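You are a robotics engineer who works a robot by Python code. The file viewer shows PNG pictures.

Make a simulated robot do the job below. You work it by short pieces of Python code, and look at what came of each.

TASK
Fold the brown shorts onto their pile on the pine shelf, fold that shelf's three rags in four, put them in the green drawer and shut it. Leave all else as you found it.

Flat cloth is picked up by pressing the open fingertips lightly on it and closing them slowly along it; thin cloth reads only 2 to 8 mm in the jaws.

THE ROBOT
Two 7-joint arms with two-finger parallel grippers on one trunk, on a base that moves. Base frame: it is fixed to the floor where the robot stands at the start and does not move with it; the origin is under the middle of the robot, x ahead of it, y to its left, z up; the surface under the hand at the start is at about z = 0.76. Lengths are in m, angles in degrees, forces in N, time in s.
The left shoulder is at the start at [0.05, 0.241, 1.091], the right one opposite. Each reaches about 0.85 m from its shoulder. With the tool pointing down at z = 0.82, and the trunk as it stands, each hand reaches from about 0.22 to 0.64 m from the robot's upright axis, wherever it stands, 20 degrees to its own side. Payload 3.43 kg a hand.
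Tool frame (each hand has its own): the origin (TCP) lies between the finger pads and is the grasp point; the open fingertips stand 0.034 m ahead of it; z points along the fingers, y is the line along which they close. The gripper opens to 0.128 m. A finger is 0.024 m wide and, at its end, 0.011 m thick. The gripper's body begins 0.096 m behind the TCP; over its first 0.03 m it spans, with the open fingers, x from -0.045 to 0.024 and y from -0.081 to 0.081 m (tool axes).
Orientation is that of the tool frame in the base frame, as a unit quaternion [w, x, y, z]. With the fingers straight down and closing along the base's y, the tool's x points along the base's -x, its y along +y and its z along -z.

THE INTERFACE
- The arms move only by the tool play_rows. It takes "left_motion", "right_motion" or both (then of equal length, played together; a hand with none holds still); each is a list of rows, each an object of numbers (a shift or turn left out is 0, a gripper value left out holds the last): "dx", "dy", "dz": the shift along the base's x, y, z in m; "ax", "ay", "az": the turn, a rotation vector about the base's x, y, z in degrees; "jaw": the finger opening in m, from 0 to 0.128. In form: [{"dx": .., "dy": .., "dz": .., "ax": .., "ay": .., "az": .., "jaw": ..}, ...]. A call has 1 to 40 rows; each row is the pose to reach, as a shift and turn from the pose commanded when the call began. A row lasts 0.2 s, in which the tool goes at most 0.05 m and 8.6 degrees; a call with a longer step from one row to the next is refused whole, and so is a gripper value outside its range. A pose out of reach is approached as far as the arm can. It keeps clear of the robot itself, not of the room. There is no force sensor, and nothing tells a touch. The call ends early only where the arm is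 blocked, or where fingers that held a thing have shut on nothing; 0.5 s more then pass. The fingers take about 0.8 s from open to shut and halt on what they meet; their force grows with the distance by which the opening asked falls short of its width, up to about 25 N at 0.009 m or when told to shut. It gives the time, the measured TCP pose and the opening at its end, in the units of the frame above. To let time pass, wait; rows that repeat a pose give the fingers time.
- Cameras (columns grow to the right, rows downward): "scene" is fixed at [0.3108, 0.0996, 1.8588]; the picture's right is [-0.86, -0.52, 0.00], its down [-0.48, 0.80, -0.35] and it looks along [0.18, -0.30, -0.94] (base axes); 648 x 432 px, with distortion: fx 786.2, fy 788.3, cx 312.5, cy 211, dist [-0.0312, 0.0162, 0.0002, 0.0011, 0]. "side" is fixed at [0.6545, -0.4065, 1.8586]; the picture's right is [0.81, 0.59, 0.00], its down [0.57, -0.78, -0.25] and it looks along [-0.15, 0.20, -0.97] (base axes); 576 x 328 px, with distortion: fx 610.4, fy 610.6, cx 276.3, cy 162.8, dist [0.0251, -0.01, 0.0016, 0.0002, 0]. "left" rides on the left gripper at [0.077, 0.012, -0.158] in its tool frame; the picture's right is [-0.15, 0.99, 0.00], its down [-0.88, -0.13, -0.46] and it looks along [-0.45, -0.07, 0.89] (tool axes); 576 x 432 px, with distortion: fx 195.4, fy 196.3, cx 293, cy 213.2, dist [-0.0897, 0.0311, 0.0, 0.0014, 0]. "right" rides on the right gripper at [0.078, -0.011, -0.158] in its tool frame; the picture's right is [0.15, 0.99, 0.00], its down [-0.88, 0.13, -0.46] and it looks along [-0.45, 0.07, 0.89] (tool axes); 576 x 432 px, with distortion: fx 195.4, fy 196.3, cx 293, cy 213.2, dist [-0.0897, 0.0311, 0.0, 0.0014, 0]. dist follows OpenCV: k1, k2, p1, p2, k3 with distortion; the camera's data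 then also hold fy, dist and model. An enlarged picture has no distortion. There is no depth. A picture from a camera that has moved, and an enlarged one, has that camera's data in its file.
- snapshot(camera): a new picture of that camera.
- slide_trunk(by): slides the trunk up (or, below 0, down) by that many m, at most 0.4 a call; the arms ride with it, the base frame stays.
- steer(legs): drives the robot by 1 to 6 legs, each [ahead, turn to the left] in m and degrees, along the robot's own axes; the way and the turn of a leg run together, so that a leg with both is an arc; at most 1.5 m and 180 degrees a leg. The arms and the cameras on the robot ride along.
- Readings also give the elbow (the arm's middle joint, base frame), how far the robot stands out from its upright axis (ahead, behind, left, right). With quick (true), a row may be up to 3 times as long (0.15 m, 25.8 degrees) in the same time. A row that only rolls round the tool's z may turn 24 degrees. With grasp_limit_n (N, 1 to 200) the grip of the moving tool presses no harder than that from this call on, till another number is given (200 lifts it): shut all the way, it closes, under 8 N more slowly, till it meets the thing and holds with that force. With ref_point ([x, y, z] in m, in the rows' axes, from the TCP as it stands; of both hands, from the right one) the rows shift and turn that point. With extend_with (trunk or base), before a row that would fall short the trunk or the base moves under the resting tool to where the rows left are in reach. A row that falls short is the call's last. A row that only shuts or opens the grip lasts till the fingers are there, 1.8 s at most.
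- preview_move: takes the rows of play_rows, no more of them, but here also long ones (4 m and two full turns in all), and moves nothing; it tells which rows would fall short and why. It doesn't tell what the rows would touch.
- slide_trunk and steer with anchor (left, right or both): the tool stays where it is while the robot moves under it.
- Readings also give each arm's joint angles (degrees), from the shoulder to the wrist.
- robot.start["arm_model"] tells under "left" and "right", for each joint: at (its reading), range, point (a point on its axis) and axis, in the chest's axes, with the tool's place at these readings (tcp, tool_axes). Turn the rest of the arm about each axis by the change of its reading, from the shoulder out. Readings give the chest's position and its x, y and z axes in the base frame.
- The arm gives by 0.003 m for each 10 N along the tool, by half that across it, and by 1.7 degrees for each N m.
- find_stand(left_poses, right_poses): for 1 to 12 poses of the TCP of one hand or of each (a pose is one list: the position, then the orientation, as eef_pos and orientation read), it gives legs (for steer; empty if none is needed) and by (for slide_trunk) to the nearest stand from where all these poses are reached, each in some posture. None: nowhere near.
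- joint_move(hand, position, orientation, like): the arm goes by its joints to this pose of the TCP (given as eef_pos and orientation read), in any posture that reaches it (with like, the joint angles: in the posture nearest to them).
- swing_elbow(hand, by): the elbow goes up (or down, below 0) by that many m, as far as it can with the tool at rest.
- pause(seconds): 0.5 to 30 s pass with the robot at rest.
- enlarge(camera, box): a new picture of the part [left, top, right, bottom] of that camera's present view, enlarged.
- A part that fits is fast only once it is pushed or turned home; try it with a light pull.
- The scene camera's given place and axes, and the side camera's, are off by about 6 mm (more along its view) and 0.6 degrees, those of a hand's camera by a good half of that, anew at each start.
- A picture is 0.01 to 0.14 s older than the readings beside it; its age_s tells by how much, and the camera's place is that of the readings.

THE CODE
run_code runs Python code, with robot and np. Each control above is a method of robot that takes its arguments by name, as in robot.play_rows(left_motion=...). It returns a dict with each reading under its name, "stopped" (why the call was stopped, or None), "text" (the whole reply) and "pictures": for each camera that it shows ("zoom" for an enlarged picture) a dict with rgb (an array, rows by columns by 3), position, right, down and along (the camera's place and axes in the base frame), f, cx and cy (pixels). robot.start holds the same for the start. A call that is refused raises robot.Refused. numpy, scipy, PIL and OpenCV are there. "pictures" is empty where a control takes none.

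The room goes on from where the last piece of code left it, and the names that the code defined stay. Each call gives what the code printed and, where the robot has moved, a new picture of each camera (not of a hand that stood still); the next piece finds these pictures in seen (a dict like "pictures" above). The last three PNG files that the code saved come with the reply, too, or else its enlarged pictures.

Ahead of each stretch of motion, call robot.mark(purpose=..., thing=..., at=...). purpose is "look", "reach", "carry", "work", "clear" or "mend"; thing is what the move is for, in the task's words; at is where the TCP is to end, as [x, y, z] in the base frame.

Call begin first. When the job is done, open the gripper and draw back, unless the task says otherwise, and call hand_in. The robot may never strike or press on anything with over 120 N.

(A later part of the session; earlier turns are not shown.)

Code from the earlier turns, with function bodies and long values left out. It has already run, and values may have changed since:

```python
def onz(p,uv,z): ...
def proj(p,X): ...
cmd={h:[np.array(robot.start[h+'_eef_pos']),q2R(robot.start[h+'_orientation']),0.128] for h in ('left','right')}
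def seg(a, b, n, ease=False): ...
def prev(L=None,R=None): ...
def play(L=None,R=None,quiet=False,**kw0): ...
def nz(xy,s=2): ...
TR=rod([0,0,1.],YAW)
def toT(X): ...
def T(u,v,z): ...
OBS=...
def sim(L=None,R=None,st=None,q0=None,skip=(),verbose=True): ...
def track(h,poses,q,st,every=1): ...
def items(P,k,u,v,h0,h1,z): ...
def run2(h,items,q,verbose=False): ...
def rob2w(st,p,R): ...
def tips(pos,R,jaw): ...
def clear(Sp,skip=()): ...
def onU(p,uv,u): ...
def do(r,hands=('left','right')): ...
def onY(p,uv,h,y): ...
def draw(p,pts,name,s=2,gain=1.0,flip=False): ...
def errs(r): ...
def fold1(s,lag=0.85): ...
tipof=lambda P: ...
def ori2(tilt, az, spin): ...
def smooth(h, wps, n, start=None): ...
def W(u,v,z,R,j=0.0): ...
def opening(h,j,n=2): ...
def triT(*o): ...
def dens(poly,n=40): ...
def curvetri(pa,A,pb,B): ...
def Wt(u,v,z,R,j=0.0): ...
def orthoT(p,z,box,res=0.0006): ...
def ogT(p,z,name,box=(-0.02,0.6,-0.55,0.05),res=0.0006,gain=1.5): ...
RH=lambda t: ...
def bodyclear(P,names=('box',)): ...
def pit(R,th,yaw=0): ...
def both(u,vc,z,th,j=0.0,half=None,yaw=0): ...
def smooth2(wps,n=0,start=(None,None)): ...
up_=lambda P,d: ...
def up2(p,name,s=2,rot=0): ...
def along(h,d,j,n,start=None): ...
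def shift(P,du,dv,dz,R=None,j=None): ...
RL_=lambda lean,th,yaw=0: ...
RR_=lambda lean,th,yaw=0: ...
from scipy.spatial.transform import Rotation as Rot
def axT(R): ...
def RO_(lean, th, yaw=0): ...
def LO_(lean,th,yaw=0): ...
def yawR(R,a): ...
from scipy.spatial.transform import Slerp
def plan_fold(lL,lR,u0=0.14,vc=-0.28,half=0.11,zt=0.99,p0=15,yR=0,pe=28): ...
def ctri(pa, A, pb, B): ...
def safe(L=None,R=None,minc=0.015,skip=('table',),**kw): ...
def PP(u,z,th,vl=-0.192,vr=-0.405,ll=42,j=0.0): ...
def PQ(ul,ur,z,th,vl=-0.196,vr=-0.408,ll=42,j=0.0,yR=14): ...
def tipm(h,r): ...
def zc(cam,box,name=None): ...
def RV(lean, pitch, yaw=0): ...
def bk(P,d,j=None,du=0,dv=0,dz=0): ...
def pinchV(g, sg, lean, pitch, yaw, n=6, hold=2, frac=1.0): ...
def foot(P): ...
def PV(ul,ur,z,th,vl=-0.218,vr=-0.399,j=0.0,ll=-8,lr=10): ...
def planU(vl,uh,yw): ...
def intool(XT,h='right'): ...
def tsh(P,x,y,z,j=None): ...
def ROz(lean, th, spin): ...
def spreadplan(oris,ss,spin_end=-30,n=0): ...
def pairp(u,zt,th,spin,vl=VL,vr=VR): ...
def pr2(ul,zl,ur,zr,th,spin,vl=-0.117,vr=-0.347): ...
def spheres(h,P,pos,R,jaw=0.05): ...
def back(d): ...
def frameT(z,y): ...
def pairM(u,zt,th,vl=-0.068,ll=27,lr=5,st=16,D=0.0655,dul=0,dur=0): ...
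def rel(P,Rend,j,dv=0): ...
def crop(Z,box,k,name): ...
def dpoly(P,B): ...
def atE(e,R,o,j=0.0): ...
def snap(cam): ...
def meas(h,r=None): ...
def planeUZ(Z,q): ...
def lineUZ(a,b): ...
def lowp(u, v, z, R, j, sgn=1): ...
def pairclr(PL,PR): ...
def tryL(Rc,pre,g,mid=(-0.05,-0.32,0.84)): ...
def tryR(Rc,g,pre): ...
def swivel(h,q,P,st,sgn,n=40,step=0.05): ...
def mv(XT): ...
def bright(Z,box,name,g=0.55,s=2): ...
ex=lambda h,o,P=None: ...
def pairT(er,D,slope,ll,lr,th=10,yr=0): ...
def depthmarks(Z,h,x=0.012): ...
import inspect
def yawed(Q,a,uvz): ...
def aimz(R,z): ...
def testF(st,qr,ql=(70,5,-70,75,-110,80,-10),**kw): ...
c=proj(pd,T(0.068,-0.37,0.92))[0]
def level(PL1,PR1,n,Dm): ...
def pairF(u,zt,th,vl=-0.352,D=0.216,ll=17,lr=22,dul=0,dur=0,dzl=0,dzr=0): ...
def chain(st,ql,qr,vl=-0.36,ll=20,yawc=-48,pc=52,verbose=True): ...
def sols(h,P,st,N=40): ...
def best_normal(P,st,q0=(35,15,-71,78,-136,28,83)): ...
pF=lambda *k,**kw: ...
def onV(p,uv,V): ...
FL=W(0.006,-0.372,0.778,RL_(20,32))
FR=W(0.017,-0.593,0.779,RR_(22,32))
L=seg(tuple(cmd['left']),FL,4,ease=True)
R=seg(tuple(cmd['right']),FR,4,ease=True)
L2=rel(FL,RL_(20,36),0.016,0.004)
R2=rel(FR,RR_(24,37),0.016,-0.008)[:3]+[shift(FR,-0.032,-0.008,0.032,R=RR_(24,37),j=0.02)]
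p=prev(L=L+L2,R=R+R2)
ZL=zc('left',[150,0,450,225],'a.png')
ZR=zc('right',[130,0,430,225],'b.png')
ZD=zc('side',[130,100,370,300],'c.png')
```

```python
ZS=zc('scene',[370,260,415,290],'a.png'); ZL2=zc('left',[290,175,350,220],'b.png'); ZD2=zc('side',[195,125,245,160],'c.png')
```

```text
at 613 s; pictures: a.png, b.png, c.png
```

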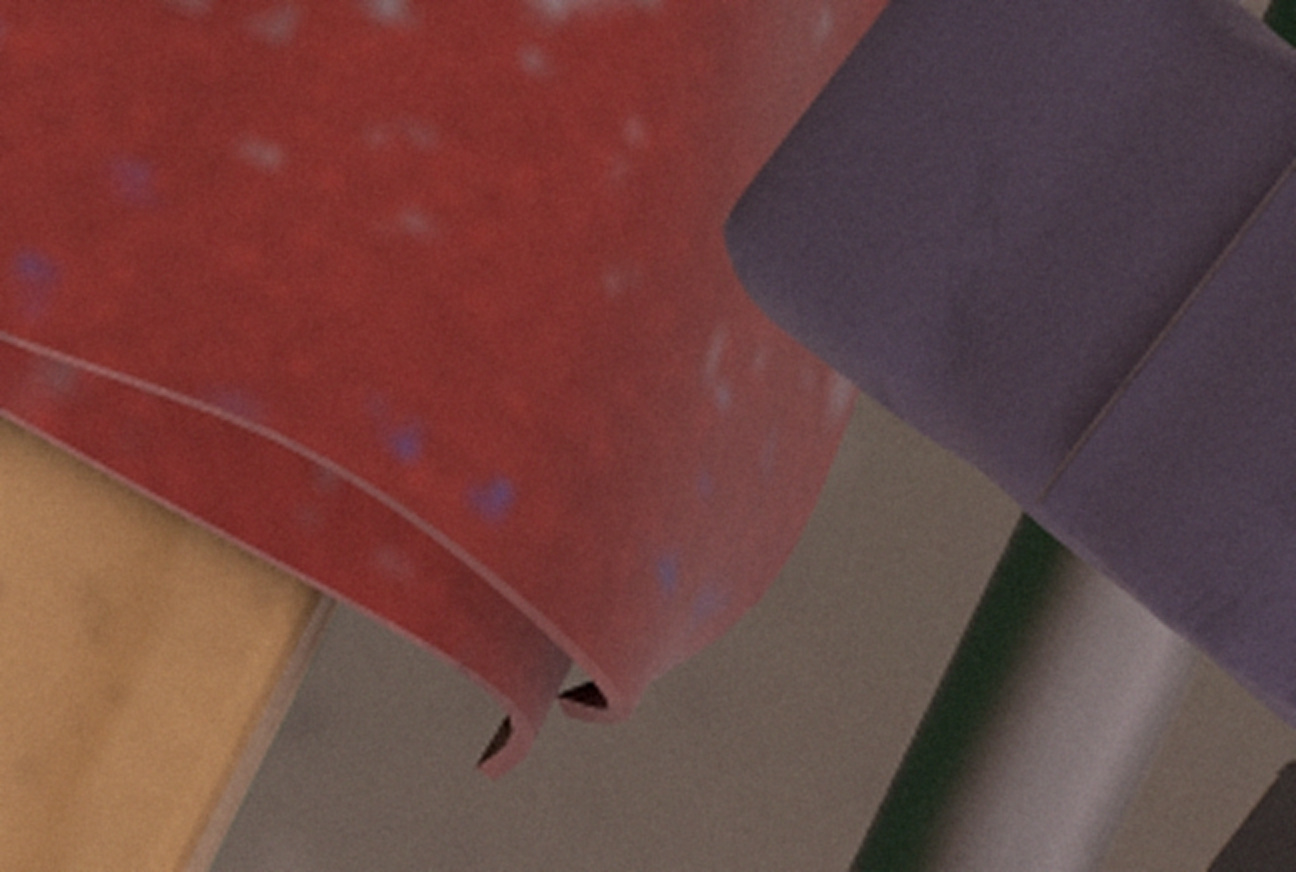

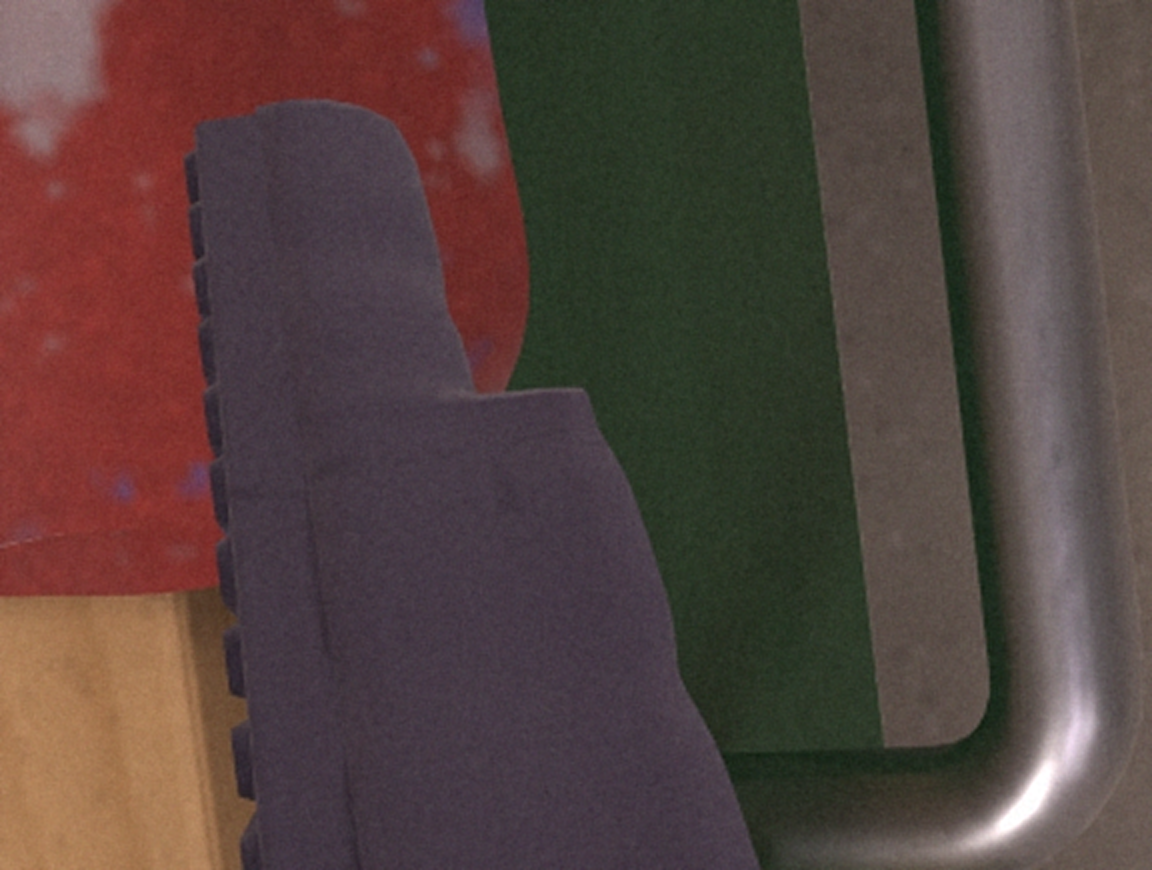

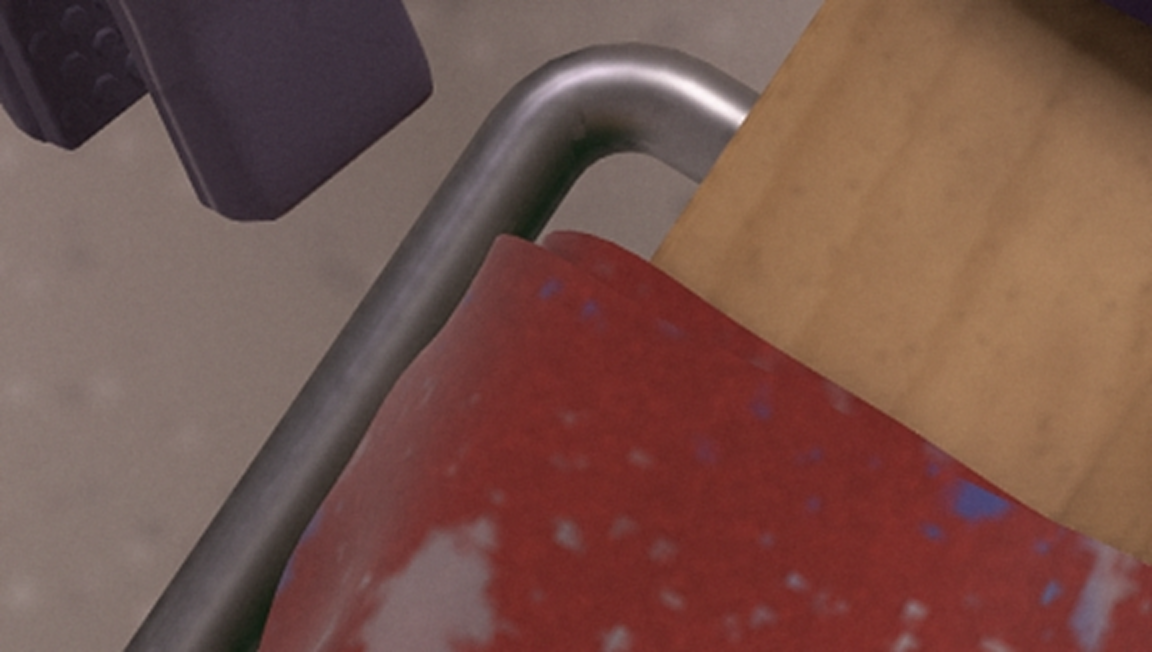

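```python
for a,b in [((405,442),(122,490)),((492,497),(197,478)),((707,600),(480,352)),((835,390),(480,140))]:
    print(triT((ZS,nz(a)),(ZL2,nz(b))))
print('C',[onV(ZS,nz((488,772)),V) for V in(-0.348,-0.351)],'Bbend',[onV(ZS,nz((620,715)),V) for V in(-0.351,-0.354)],'Btip',[onV(ZS,nz((562,700)),V) for V in(-0.354,-0.357)])
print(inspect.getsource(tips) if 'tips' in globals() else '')
Rc=LO_(0,52,-69); print(axT(Rc))
vc=-0.381
c0_=lowp(-0.050,vc+0.035,0.755,Rc,0.09); c1=lowp(-0.022,vc+0.008,0.718,Rc,0.10); c2=lowp(-0.012,vc,0.714,Rc,0.10)
P=tuple(cmd['left'])
sl=Slerp([0,1],Rot.concatenate([P[1],Rc]))
m1=W(-0.06,-0.35,0.82,sl(0.5),0.05); m2=W(-0.062,-0.345,0.805,sl(0.85),0.08)
L=smooth('left',[m1,m2,c0_,c1,c2],0)
q,d=sim(L=L)
def fingerpts(P):
    # corners of both fingers (box model), table frame
    out=[]
    for s in (-1,1):
        for z in np.linspace(0,-0.13,27):
            th=0.011 if z>-0.04 else 0.018
            for x in np.linspace(-0.012,0.012,5):
                for y in (P[2]/2,P[2]/2+th/2,P[2]/2+th): out.append([x,s*y,z])
    return toT(tipof(P)+P[1].apply(np.array(out)))
def fclear(rows,names=('purple','handle','table')):
    res={}
    for n in names:
        lo,hi=map(np.array,OBS[n]); 
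        ds=[np.linalg.norm(np.maximum(np.maximum(lo-X,X-hi),0),axis=1).min() for X in map(fingerpts,rows)]
        res[n]=(round(float(min(ds)),4),int(np.argmin(ds)))
    return res
print(fclear(L))
```

```text
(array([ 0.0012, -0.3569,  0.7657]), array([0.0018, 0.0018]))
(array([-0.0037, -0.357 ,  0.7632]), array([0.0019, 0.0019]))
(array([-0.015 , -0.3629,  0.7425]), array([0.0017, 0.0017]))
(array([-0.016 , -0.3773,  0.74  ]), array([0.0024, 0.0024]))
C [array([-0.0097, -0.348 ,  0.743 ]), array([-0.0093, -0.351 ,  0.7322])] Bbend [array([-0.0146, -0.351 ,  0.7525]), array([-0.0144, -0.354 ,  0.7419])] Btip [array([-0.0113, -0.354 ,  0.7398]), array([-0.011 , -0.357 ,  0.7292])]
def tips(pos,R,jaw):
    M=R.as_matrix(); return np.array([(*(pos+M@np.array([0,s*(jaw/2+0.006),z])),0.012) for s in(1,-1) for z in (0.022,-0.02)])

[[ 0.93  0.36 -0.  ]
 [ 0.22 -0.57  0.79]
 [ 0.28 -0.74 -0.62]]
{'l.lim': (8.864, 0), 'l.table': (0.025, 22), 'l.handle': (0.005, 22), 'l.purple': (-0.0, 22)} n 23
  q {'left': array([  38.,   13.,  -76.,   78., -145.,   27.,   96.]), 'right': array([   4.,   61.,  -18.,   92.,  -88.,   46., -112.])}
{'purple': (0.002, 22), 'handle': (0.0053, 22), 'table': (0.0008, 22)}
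at 613 s; pictures: none, as the robot has not moved
```

```python
Rc=LO_(0,52,-71); dz_=axT(Rc)[2]; hdir=np.array([dz_[0],dz_[1]])/np.hypot(dz_[0],dz_[1]); print(hdir)
vc=-0.379
def lp(back,z,j,du=0): return lowp(-0.012-back*hdir[0]+du,vc-back*hdir[1],z,Rc,j)
P=tuple(cmd['left']); sl=Slerp([0,1],Rot.concatenate([P[1],Rc]))
m1=W(-0.055,-0.365,0.825,sl(0.5),0.05); m2=W(-0.05,-0.37,0.805,sl(0.88),0.09)
L=smooth('left',[m1,m2,lp(0.045,0.735,0.10,-0.022),lp(0.04,0.716,0.10,-0.008),lp(0.022,0.714,0.10,-0.001)],0)
L+=seg(L[-1],lp(0,0.714,0.10),2)
print(fclear(L))
PR=tuple(cmd['right']); Rw=RO_(42,7,16)
def rollpath(P0,P1,n,sgn,mid=None):
    # interpolate direction and roll separately
    R0=P0[1]; R1=P1[1]*Rot.from_euler('z',-sgn*180,degrees=True); s_=Slerp([0,1],Rot.concatenate([R0,R1])); out=[]
    t0,t1=tipof(P0),tipof(P1)
    for i in range(1,n+1):
        s=i/n; e=0.75*s+0.25*(3*s*s-2*s**3); R=s_(e)*Rot.from_euler('z',sgn*180*e,degrees=True); e2=3*s*s-2*s**3
        t=t0+(t1-t0)*e2+(0 if mid is None else TR@np.array(mid)*np.sin(np.pi*s))
        out.append((t-R.apply([0,0,0.034]),R,P0[2]+(P1[2]-P0[2])*s))
    return out
n=max(len(L),27); print(len(L))
PRw=W(0.02,-0.49,0.975,Rw,0.03)
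R=rollpath(PR,PRw,n,1,mid=(0.02,0.01,0.01))
print(axT(R[n//2][1]), max(np.degrees((R[i+1][1]*R[i][1].inv()).magnitude()) for i in range(n-1)))
q,d=sim(L=L,R=R)
```

```text
[ 0.3275 -0.9448]
{'purple': (0.0, 22), 'handle': (0.0053, 21), 'table': (0.0007, 23)}
24
[[ 0.94  0.07  0.32]
 [ 0.24 -0.82 -0.53]
 [ 0.23  0.57 -0.79]] 7.838662231134419
{'l.lim': (9.233, 0), 'l.table': (0.022, 23), 'l.handle': (0.005, 26), 'l.purple': (-0.003, 23), 'r.lim': (9.839, 26), 'r.wallR': (0.022, 0)} n 27
  q {'left': array([  38.,   13.,  -77.,   77., -139.,   26.,   90.]), 'right': array([ 61.,  38., -40.,  60., -82., 105.,  81.])}
at 613 s; pictures: none, as the robot has not moved
```

```python
ZS=zc('scene',[355,295,400,325],'a.png'); ZD2=zc('side',[220,95,260,122],'b.png')
```

```text
at 613 s; pictures: a.png, b.png
```

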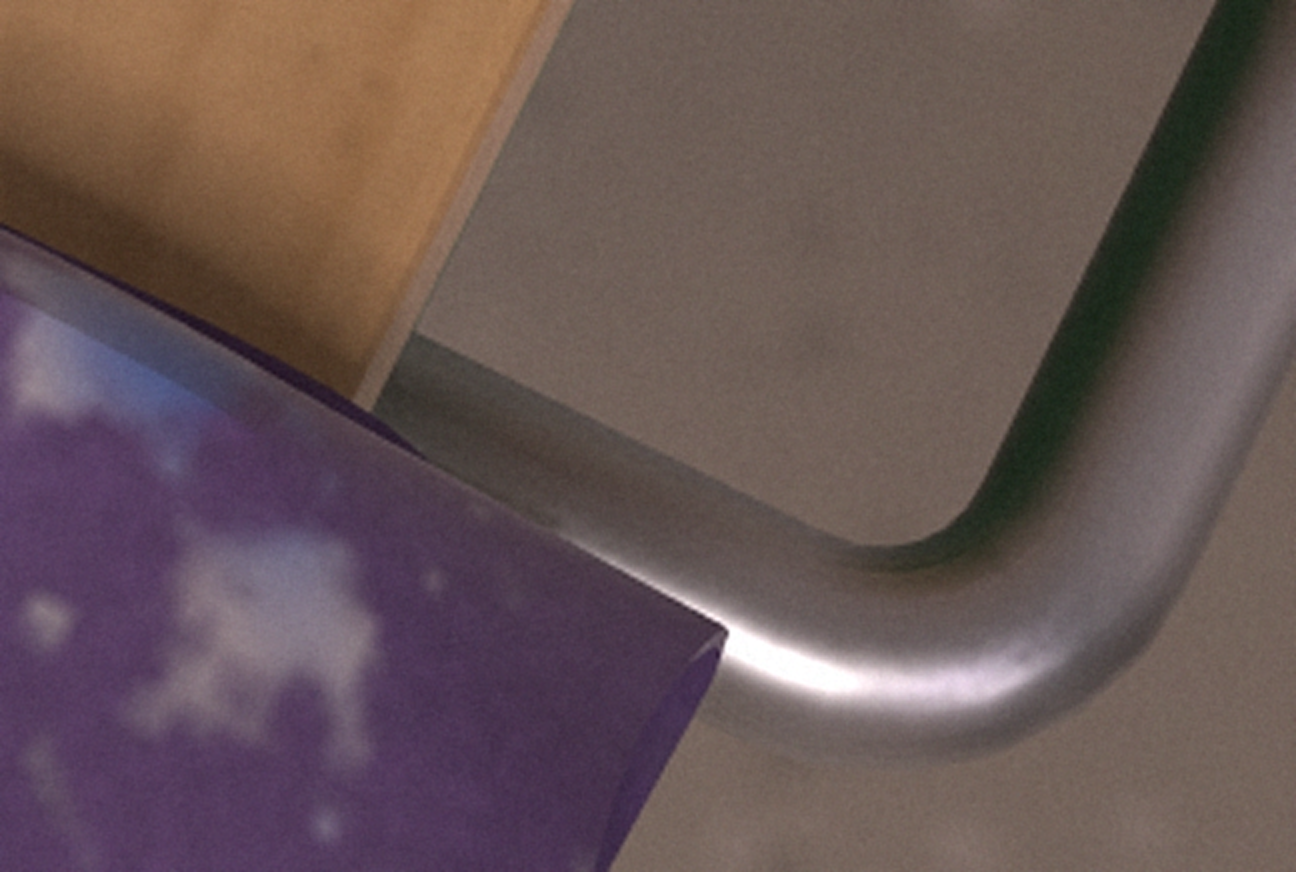

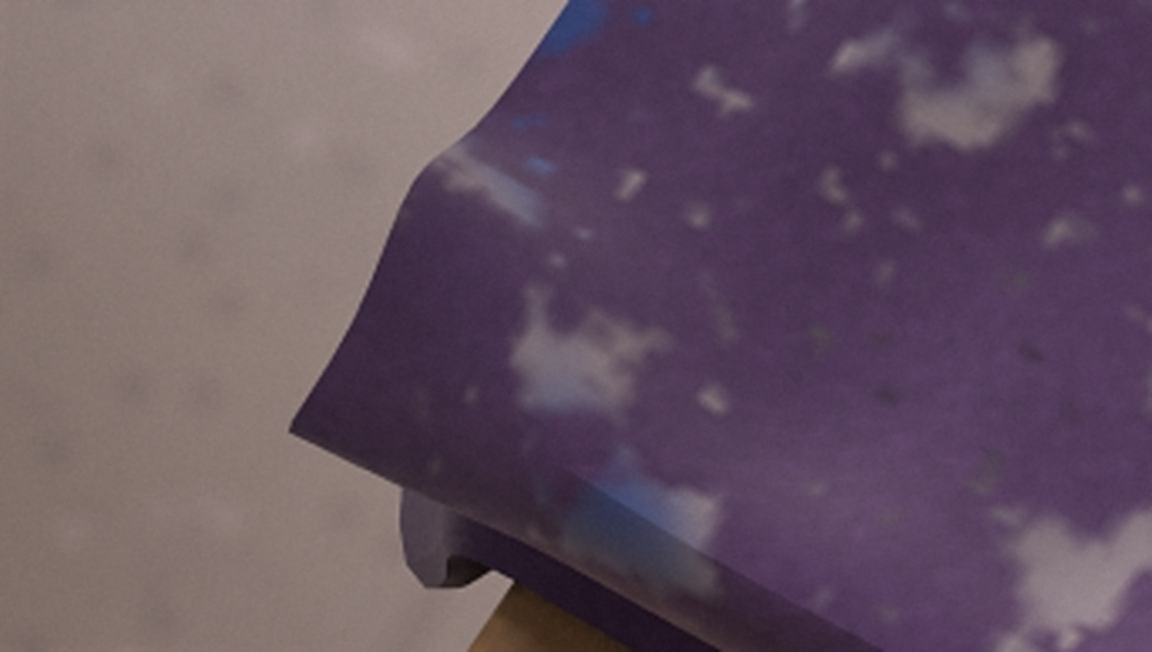

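```python
X,e=triT((ZS,nz((728,632))),(ZD2,nz((290,432)))); print(X,e)
OBS['purple']=([float(X[0])-0.001,float(X[1])-0.001,0.745],[0.1,-0.172,0.79])
for yw in (-71,-68):
    Rc=LO_(0,52,yw); dz_=axT(Rc)[2]; hdir=np.array([dz_[0],dz_[1]])/np.hypot(dz_[0],dz_[1])
    print(yw,fclear([lp(0.04,0.716,0.10,-0.008),lp(0.022,0.714,0.10,-0.001),lp(0.01,0.714,0.1),lp(0,0.714,0.10),lp(0,0.724,0.088,-0.0015),lp(0,0.733,0.074,-0.004),lp(0,0.763,0.0,0.0015)]))
```

```text
[-0.0206 -0.2992  0.7615] [0.0005 0.0005]
-71 {'purple': (0.0046, 3), 'handle': (0.0053, 1), 'table': (0.0003, 6)}
-68 {'purple': (0.0086, 3), 'handle': (0.0053, 1), 'table': (0.0006, 6)}
at 613 s; pictures: none, as the robot has not moved
```

```python
Rc=LO_(0,52,-70); dz_=axT(Rc)[2]; hdir=np.array([dz_[0],dz_[1]])/np.hypot(dz_[0],dz_[1])
P=tuple(cmd['left']); sl=Slerp([0,1],Rot.concatenate([P[1],Rc]))
m1=W(-0.055,-0.365,0.825,sl(0.5),0.05); m2=W(-0.05,-0.37,0.805,sl(0.88),0.09)
L=smooth('left',[m1,m2,lp(0.045,0.738,0.10,-0.022),lp(0.04,0.718,0.10,-0.009),lp(0.024,0.7145,0.10,-0.002)],23)
L+=seg(L[-1],lp(0,0.7145,0.10,-0.0005),4,ease=True)
R=rollpath(PR,PRw,len(L),1,mid=(0.02,0.01,0.01))
print(len(L),fclear(L))
safe(L=L,R=R,minc=0.02,skip=('table','purple','handle'))
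p=prev(L=L,R=R); assert 'every row is in reach' in p['text']
robot.mark(purpose='mend',thing='red rag',at=L[-1][0].tolist())
play(L=L,R=R); print(meas('left'))
ZS=zc('scene',[350,230,440,320],'a.png'); ZL=zc('left',[200,130,400,280],'b.png')
c=proj(snap('right'),T(-0.01,-0.36,0.745))[0]; print(c)
```

```text
27 {'purple': (0.0064, 26), 'handle': (0.0058, 22), 'table': (0.0012, 26)}
{'l.lim': (9.11, 0), 'l.table': (0.024, 26), 'l.handle': (0.005, 22), 'l.purple': (0.003, 26), 'r.lim': (9.839, 26), 'r.wallR': (0.022, 0)} n 27
  q {'left': array([  38.,   13.,  -76.,   78., -142.,   27.,   93.]), 'right': array([ 61.,  38., -40.,  60., -82., 105.,  81.])}
right hand would fall short: row 27 (row 27: joint 7 at its end (1 is at the shoulder); short by 0.001 m and 104.0 degrees; another posture of the arm reaches the last pose; with extend_with the robot looks for a place from which the rows are in reach)
Traceback (most recent call last):
  File "code379", line 9, in <module>
    p=prev(L=L,R=R); assert 'every row is in reach' in p['text']
                            ^^^^^^^^^^^^^^^^^^^^^^^^^^^^^^^^^^^^
AssertionError
at 613 s; pictures: scene, side
```

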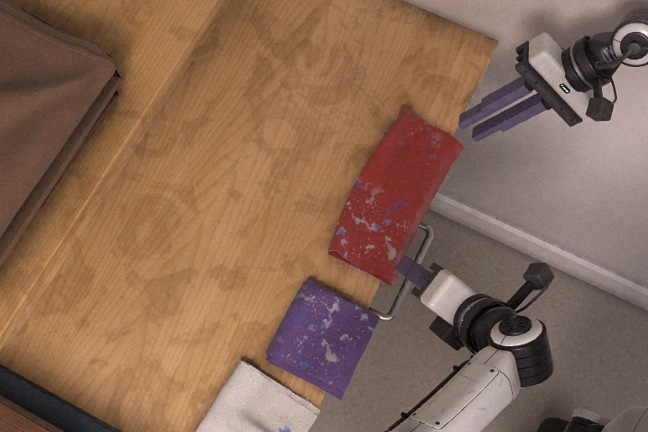

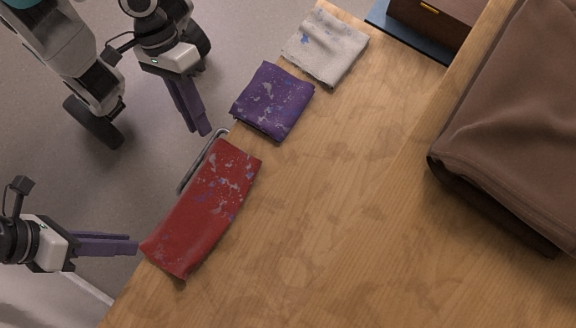

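```python
Rall=rollpath(PR,PRw,33,1,mid=(0.02,0.01,0.01)); R=Rall[:27]
safe(L=L,R=R,minc=0.02,skip=('table','purple','handle'))
p=prev(L=L,R=R); assert 'every row is in reach' in p['text']
robot.mark(purpose='mend',thing='red rag',at=L[-1][0].tolist())
play(L=L,R=R); print(meas('left'))
ZS=zc('scene',[350,230,440,320],'a.png'); ZL=zc('left',[200,130,400,280],'b.png')
c=proj(snap('right'),T(-0.01,-0.36,0.745))[0]; print(c)
```

```text
{'l.lim': (9.11, 0), 'l.table': (0.024, 26), 'l.handle': (0.005, 22), 'l.purple': (0.003, 26), 'r.wallR': (0.022, 0)} n 27
  q {'left': array([  38.,   13.,  -76.,   78., -142.,   27.,   93.]), 'right': array([ 56.,  41., -38.,  67., -84.,  99.,  55.])}
every row is in reach
t 619.4 stopped None base [-0.0965, -0.0873, -4.1] chest [-0.0964, -0.0869, 1.2322] out [0.64, 0.28, 0.36, 0.51]
  left [0.3676, -0.244, 0.7758] z_t [ 0.33 -0.72 -0.62] gap 0.1008 elbow [0.163, 0.1881, 0.991] q [37.2, 13.1, -75.2, 77.8, -141.9, 27.5, 92.0]
  right [0.4155, -0.3749, 0.9924] z_t [-0.04  0.65 -0.76] gap 0.029 elbow [0.132, -0.541, 1.112] q [56.4, 41.4, -37.8, 67.1, -83.7, 99.2, 54.4]
[0.     0.0005 0.001 ]
[318.026  156.1032]
at 619 s; pictures: scene, right, left, side, a.png, b.png
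```

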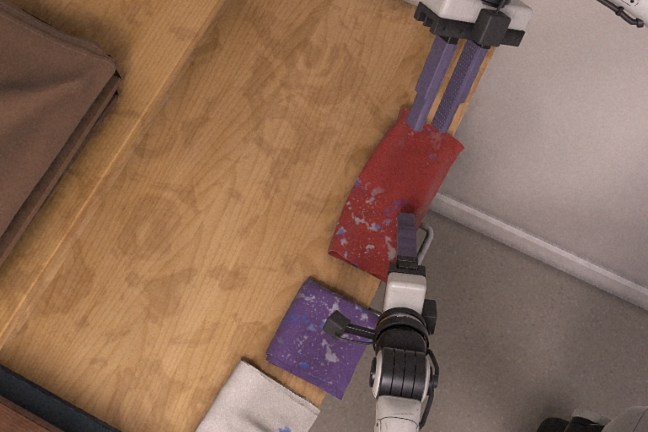

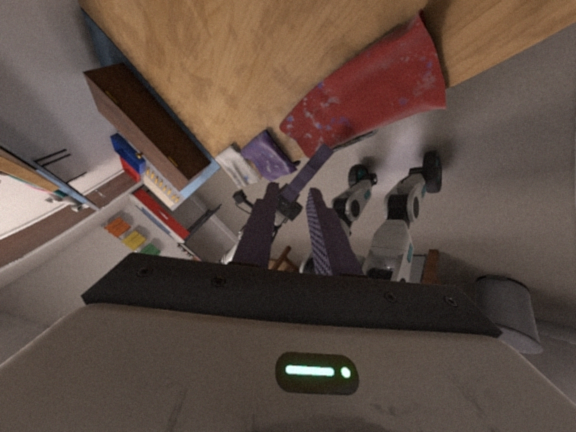

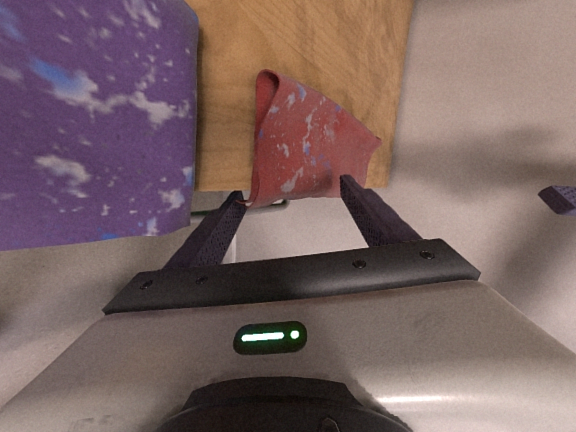

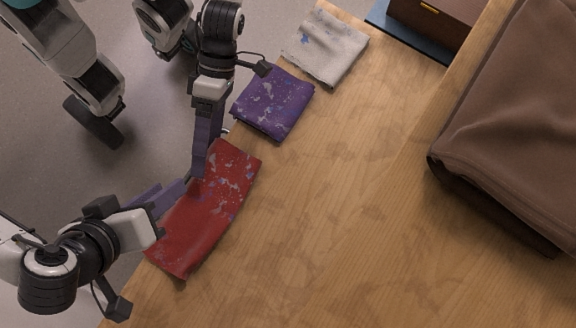

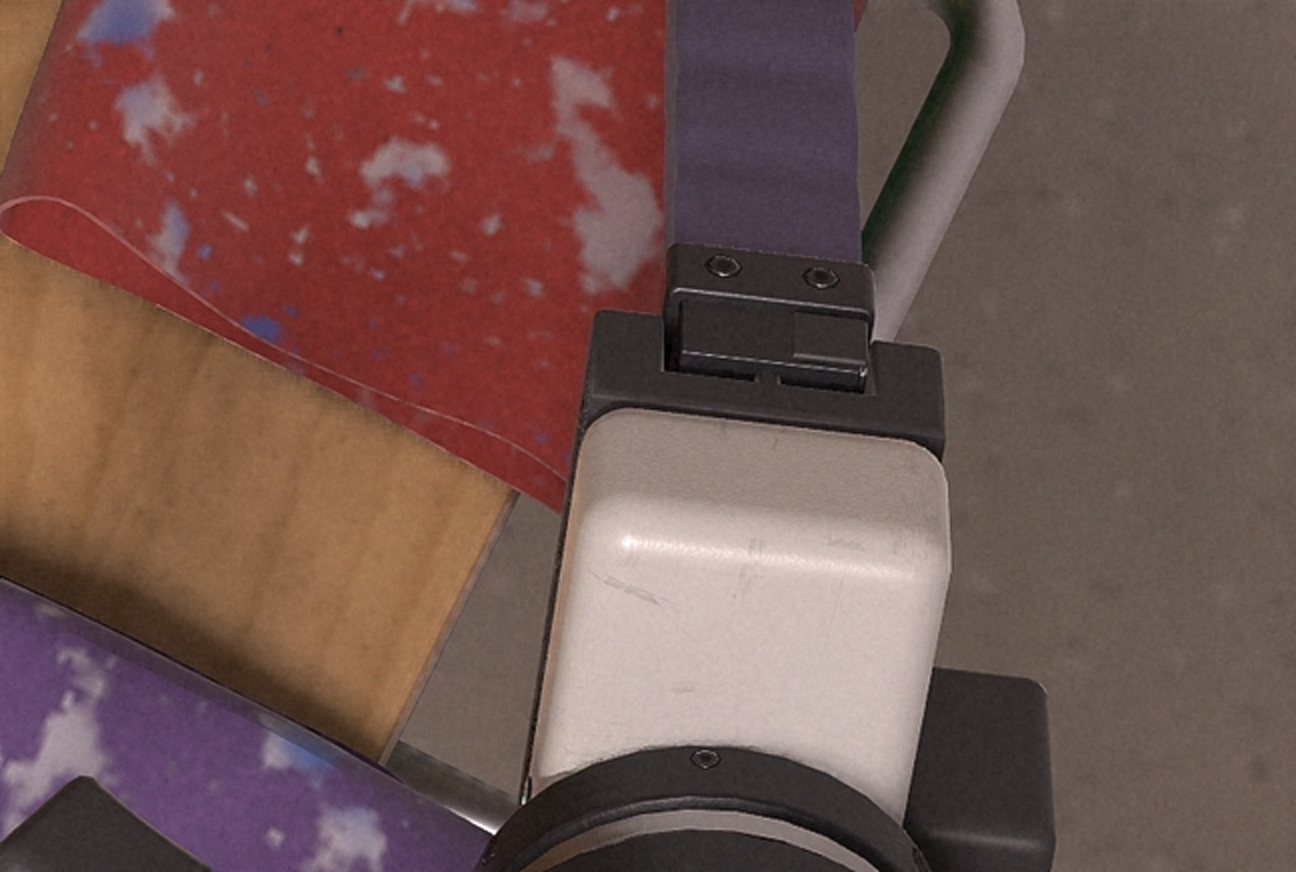

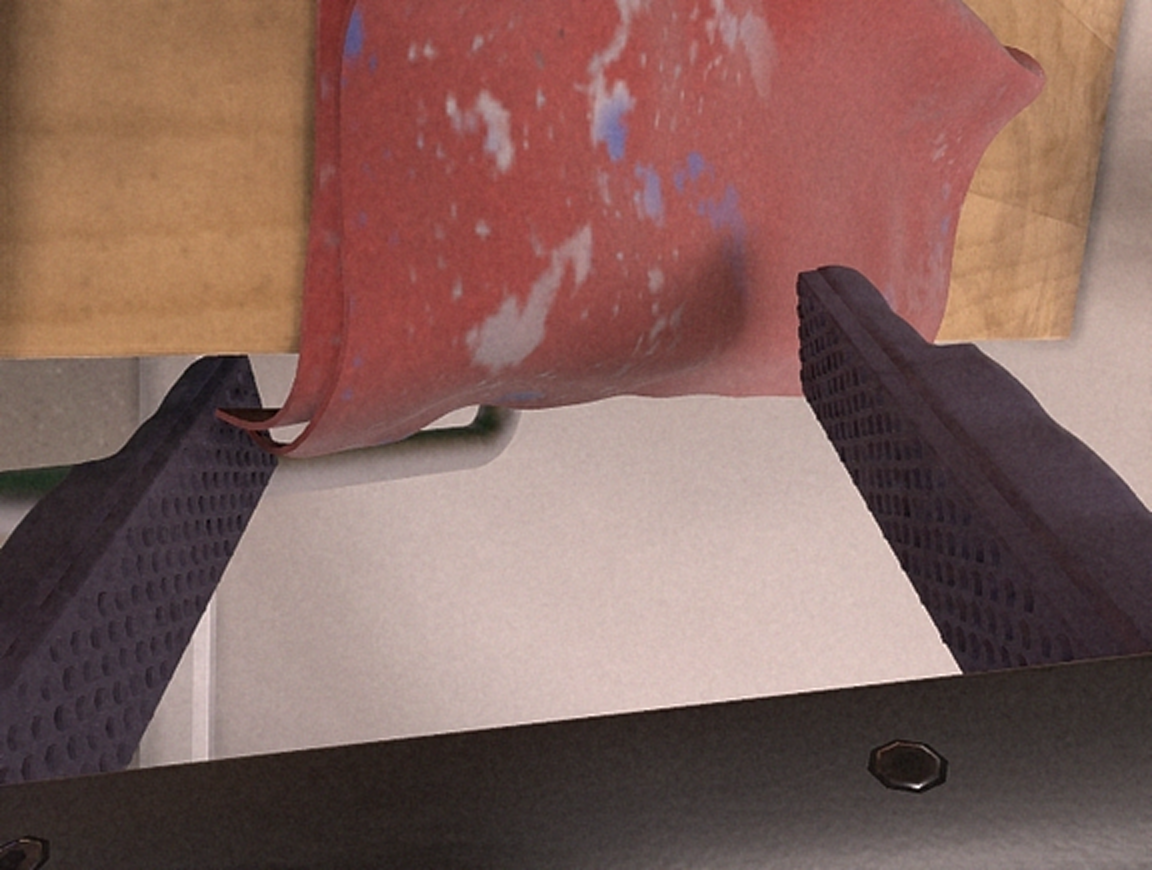

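```python
L=[lp(0,0.718,0.096,-0.002),lp(0,0.722,0.091,-0.004),lp(0,0.726,0.086,-0.006),lp(0,0.730,0.080,-0.0075),lp(0,0.733,0.076,-0.008),lp(0,0.735,0.074,-0.008)]
play(L=L,R=Rall[27:]); print(meas('left'))
ZL=zc('left',[220,150,360,255],'b.png')
```

```text
t 621.1 stopped None base [-0.0965, -0.0872, -4.1] chest [-0.0964, -0.0868, 1.2322] out [0.62, 0.28, 0.37, 0.5]
  left [0.3566, -0.2372, 0.7852] z_t [ 0.33 -0.72 -0.62] gap 0.0756 elbow [0.155, 0.2, 0.988] q [35.5, 15.1, -73.7, 82.8, -144.7, 30.1, 93.7]
  right [0.4113, -0.3713, 1.0006] z_t [-0.15  0.66 -0.74] gap 0.029 elbow [0.15, -0.529, 1.123] q [60.9, 38.5, -40.8, 59.9, -81.6, 105.0, 81.3]
[-0.0002  0.0006  0.0001]
at 621 s; pictures: scene, right, left, side, b.png
```

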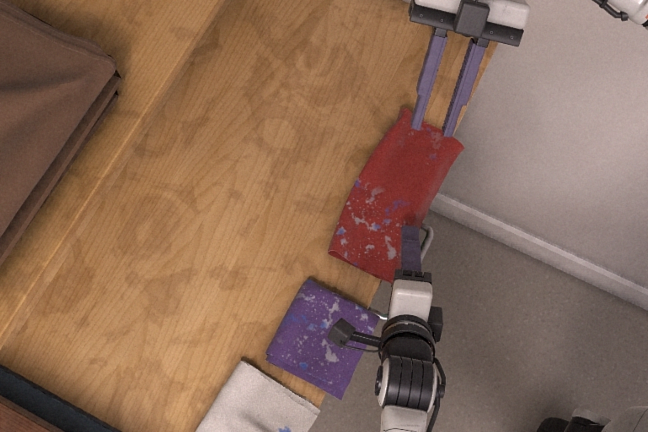

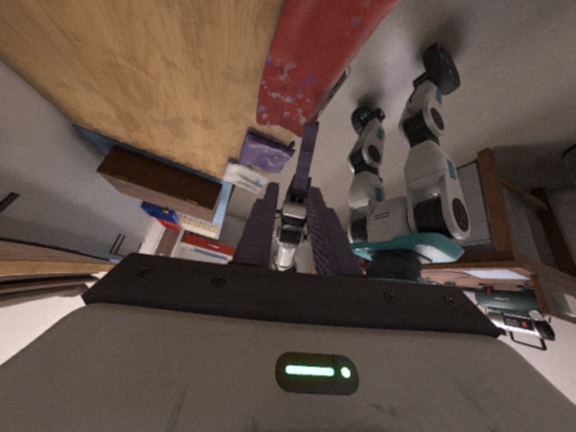

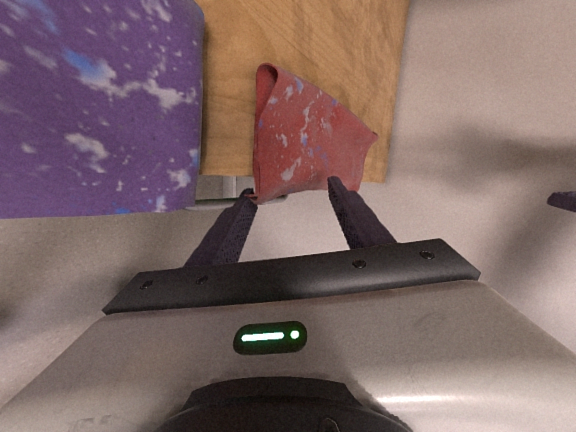

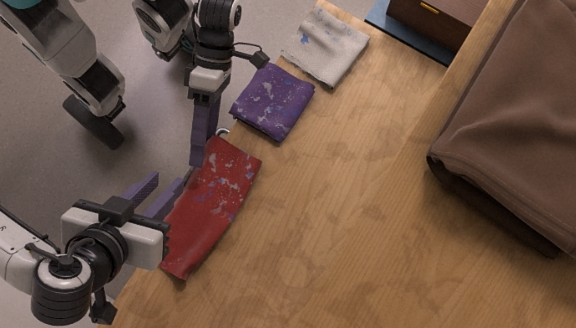

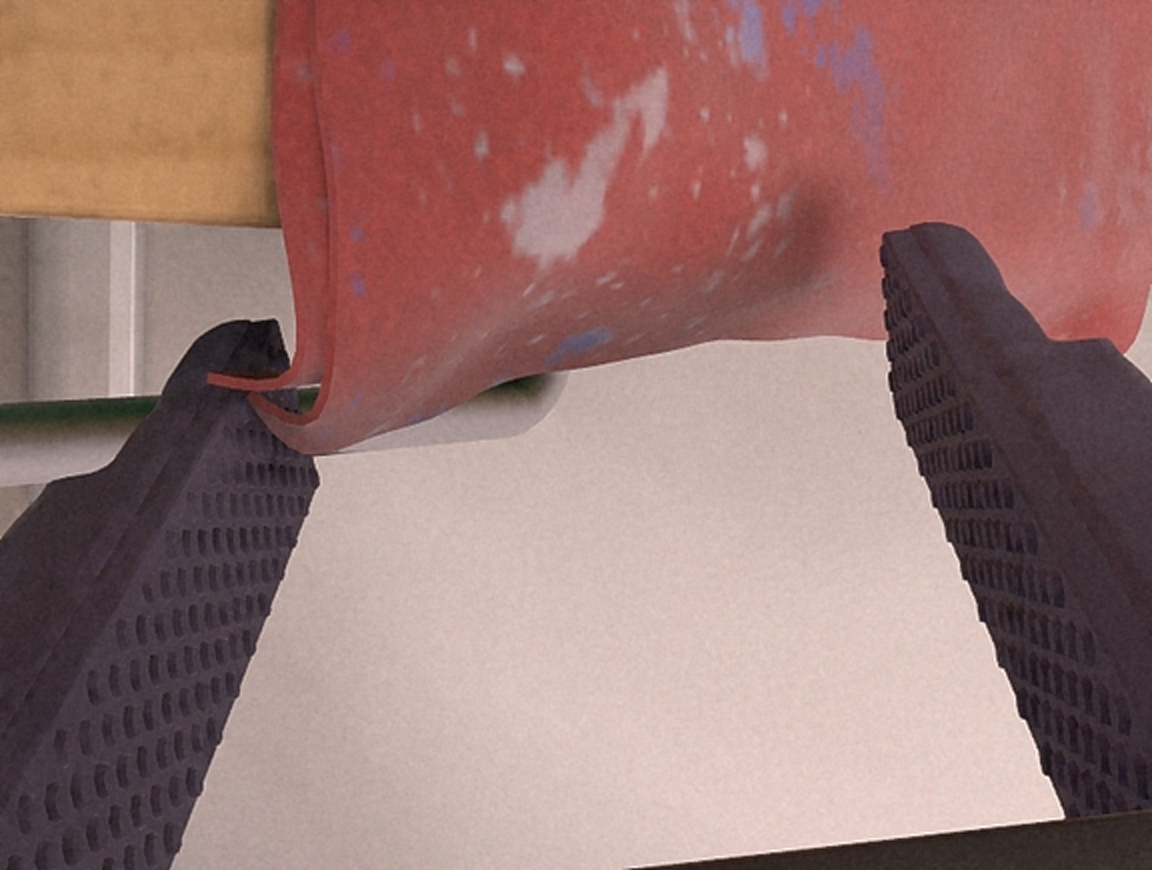

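```python
L=[lp(0,0.741,0.066,-0.008),lp(0,0.747,0.057,-0.008),lp(0,0.753,0.048,-0.0075),lp(0,0.758,0.040,-0.0065),lp(0,0.761,0.036,-0.006)]
play(L=L); print(meas('left'))
ZL=zc('left',[230,150,350,240],'b.png'); ZR=zc('right',[260,100,340,160],'c.png')
```

```text
t 622.3 stopped None base [-0.0965, -0.0872, -4.1] chest [-0.0964, -0.0868, 1.2323] out [0.62, 0.28, 0.38, 0.5]
  left [0.3542, -0.2261, 0.796] z_t [ 0.33 -0.71 -0.62] gap 0.0357 elbow [0.156, 0.214, 0.992] q [35.9, 17.7, -73.7, 86.8, -145.0, 31.5, 95.3]
  right [0.4112, -0.3711, 1.0007] z_t [-0.15  0.66 -0.74] gap 0.029 elbow [0.15, -0.529, 1.123] q [60.8, 38.5, -40.7, 59.9, -81.6, 105.0, 81.3]
[ 0.0002  0.0009 -0.0001]
at 622 s; pictures: scene, left, side, b.png, c.png
```

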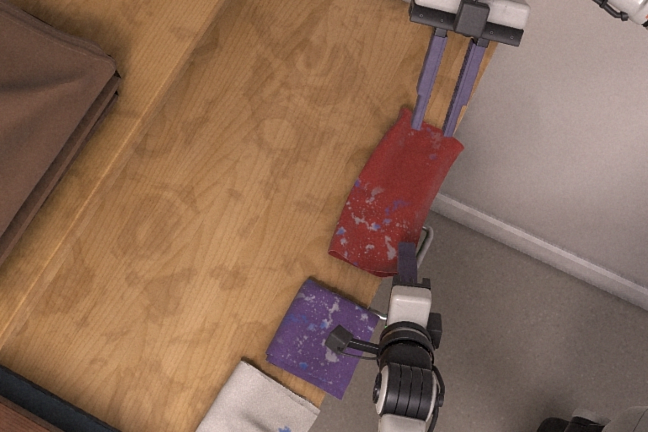

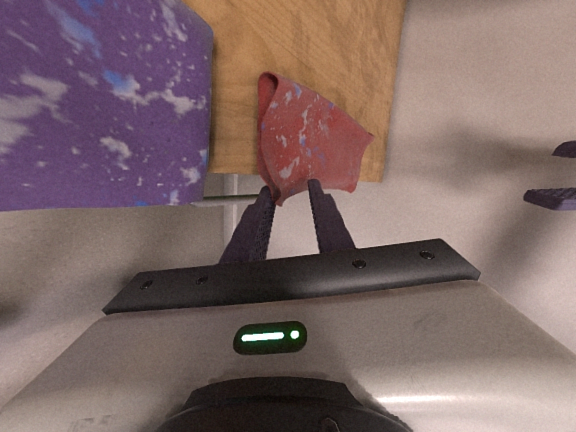

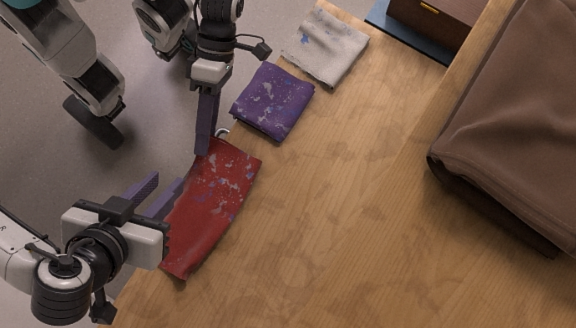

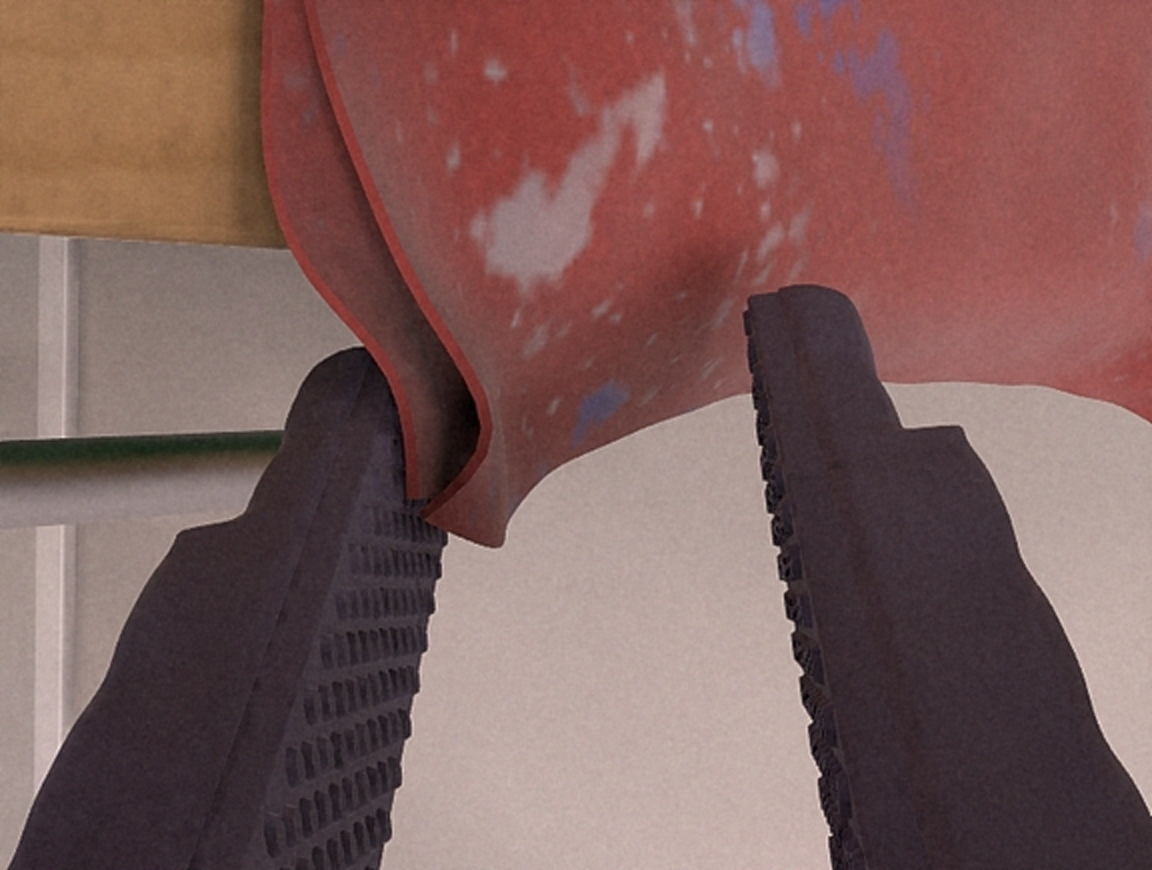

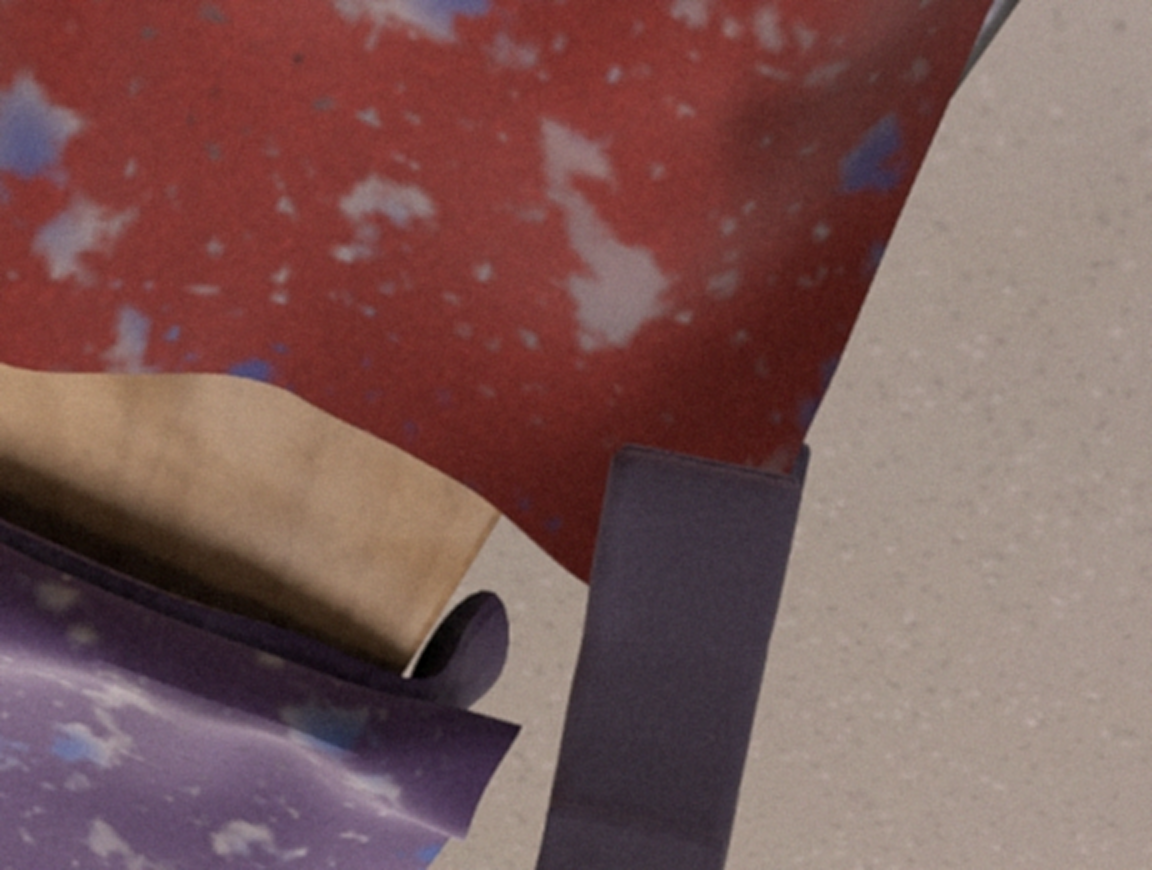

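```python
L=[lp(-0.001,0.762,0.030,-0.003),lp(-0.002,0.763,0.022,0.0),lp(-0.002,0.7635,0.015,0.0005),lp(-0.001,0.764,0.008,-0.0005),lp(0,0.7645,0.0,-0.0015),lp(0,0.765,0.0,-0.002),lp(0,0.765,0.0,-0.002)]
play(L=L); print(meas('left'))
ZL=zc('left',[230,150,350,240],'b.png'); ZR=zc('right',[260,100,340,160],'c.png'); depthmarks(ZL,'left')
```

```text
t 623.8 stopped None base [-0.0965, -0.0873, -4.1] chest [-0.0964, -0.0869, 1.2323] out [0.62, 0.28, 0.39, 0.5]
  left [0.3533, -0.2158, 0.7864] z_t [ 0.33 -0.72 -0.62] gap 0.0028 elbow [0.152, 0.221, 0.99] q [35.0, 19.1, -73.9, 86.5, -144.3, 29.7, 94.1]
  right [0.4112, -0.3713, 1.0007] z_t [-0.15  0.66 -0.74] gap 0.029 elbow [0.15, -0.529, 1.123] q [60.8, 38.5, -40.7, 59.9, -81.6, 105.0, 81.3]
[-0.0001  0.0008  0.0005]
0.0 [587. 345.]; 0.008 [586. 369.]; 0.012 [585. 381.]; 0.016 [585. 394.]; 0.02 [585. 408.]; 0.025 [584. 426.]; 0.03 [583. 444.];
at 624 s; pictures: scene, left, side, b.png, c.png
```

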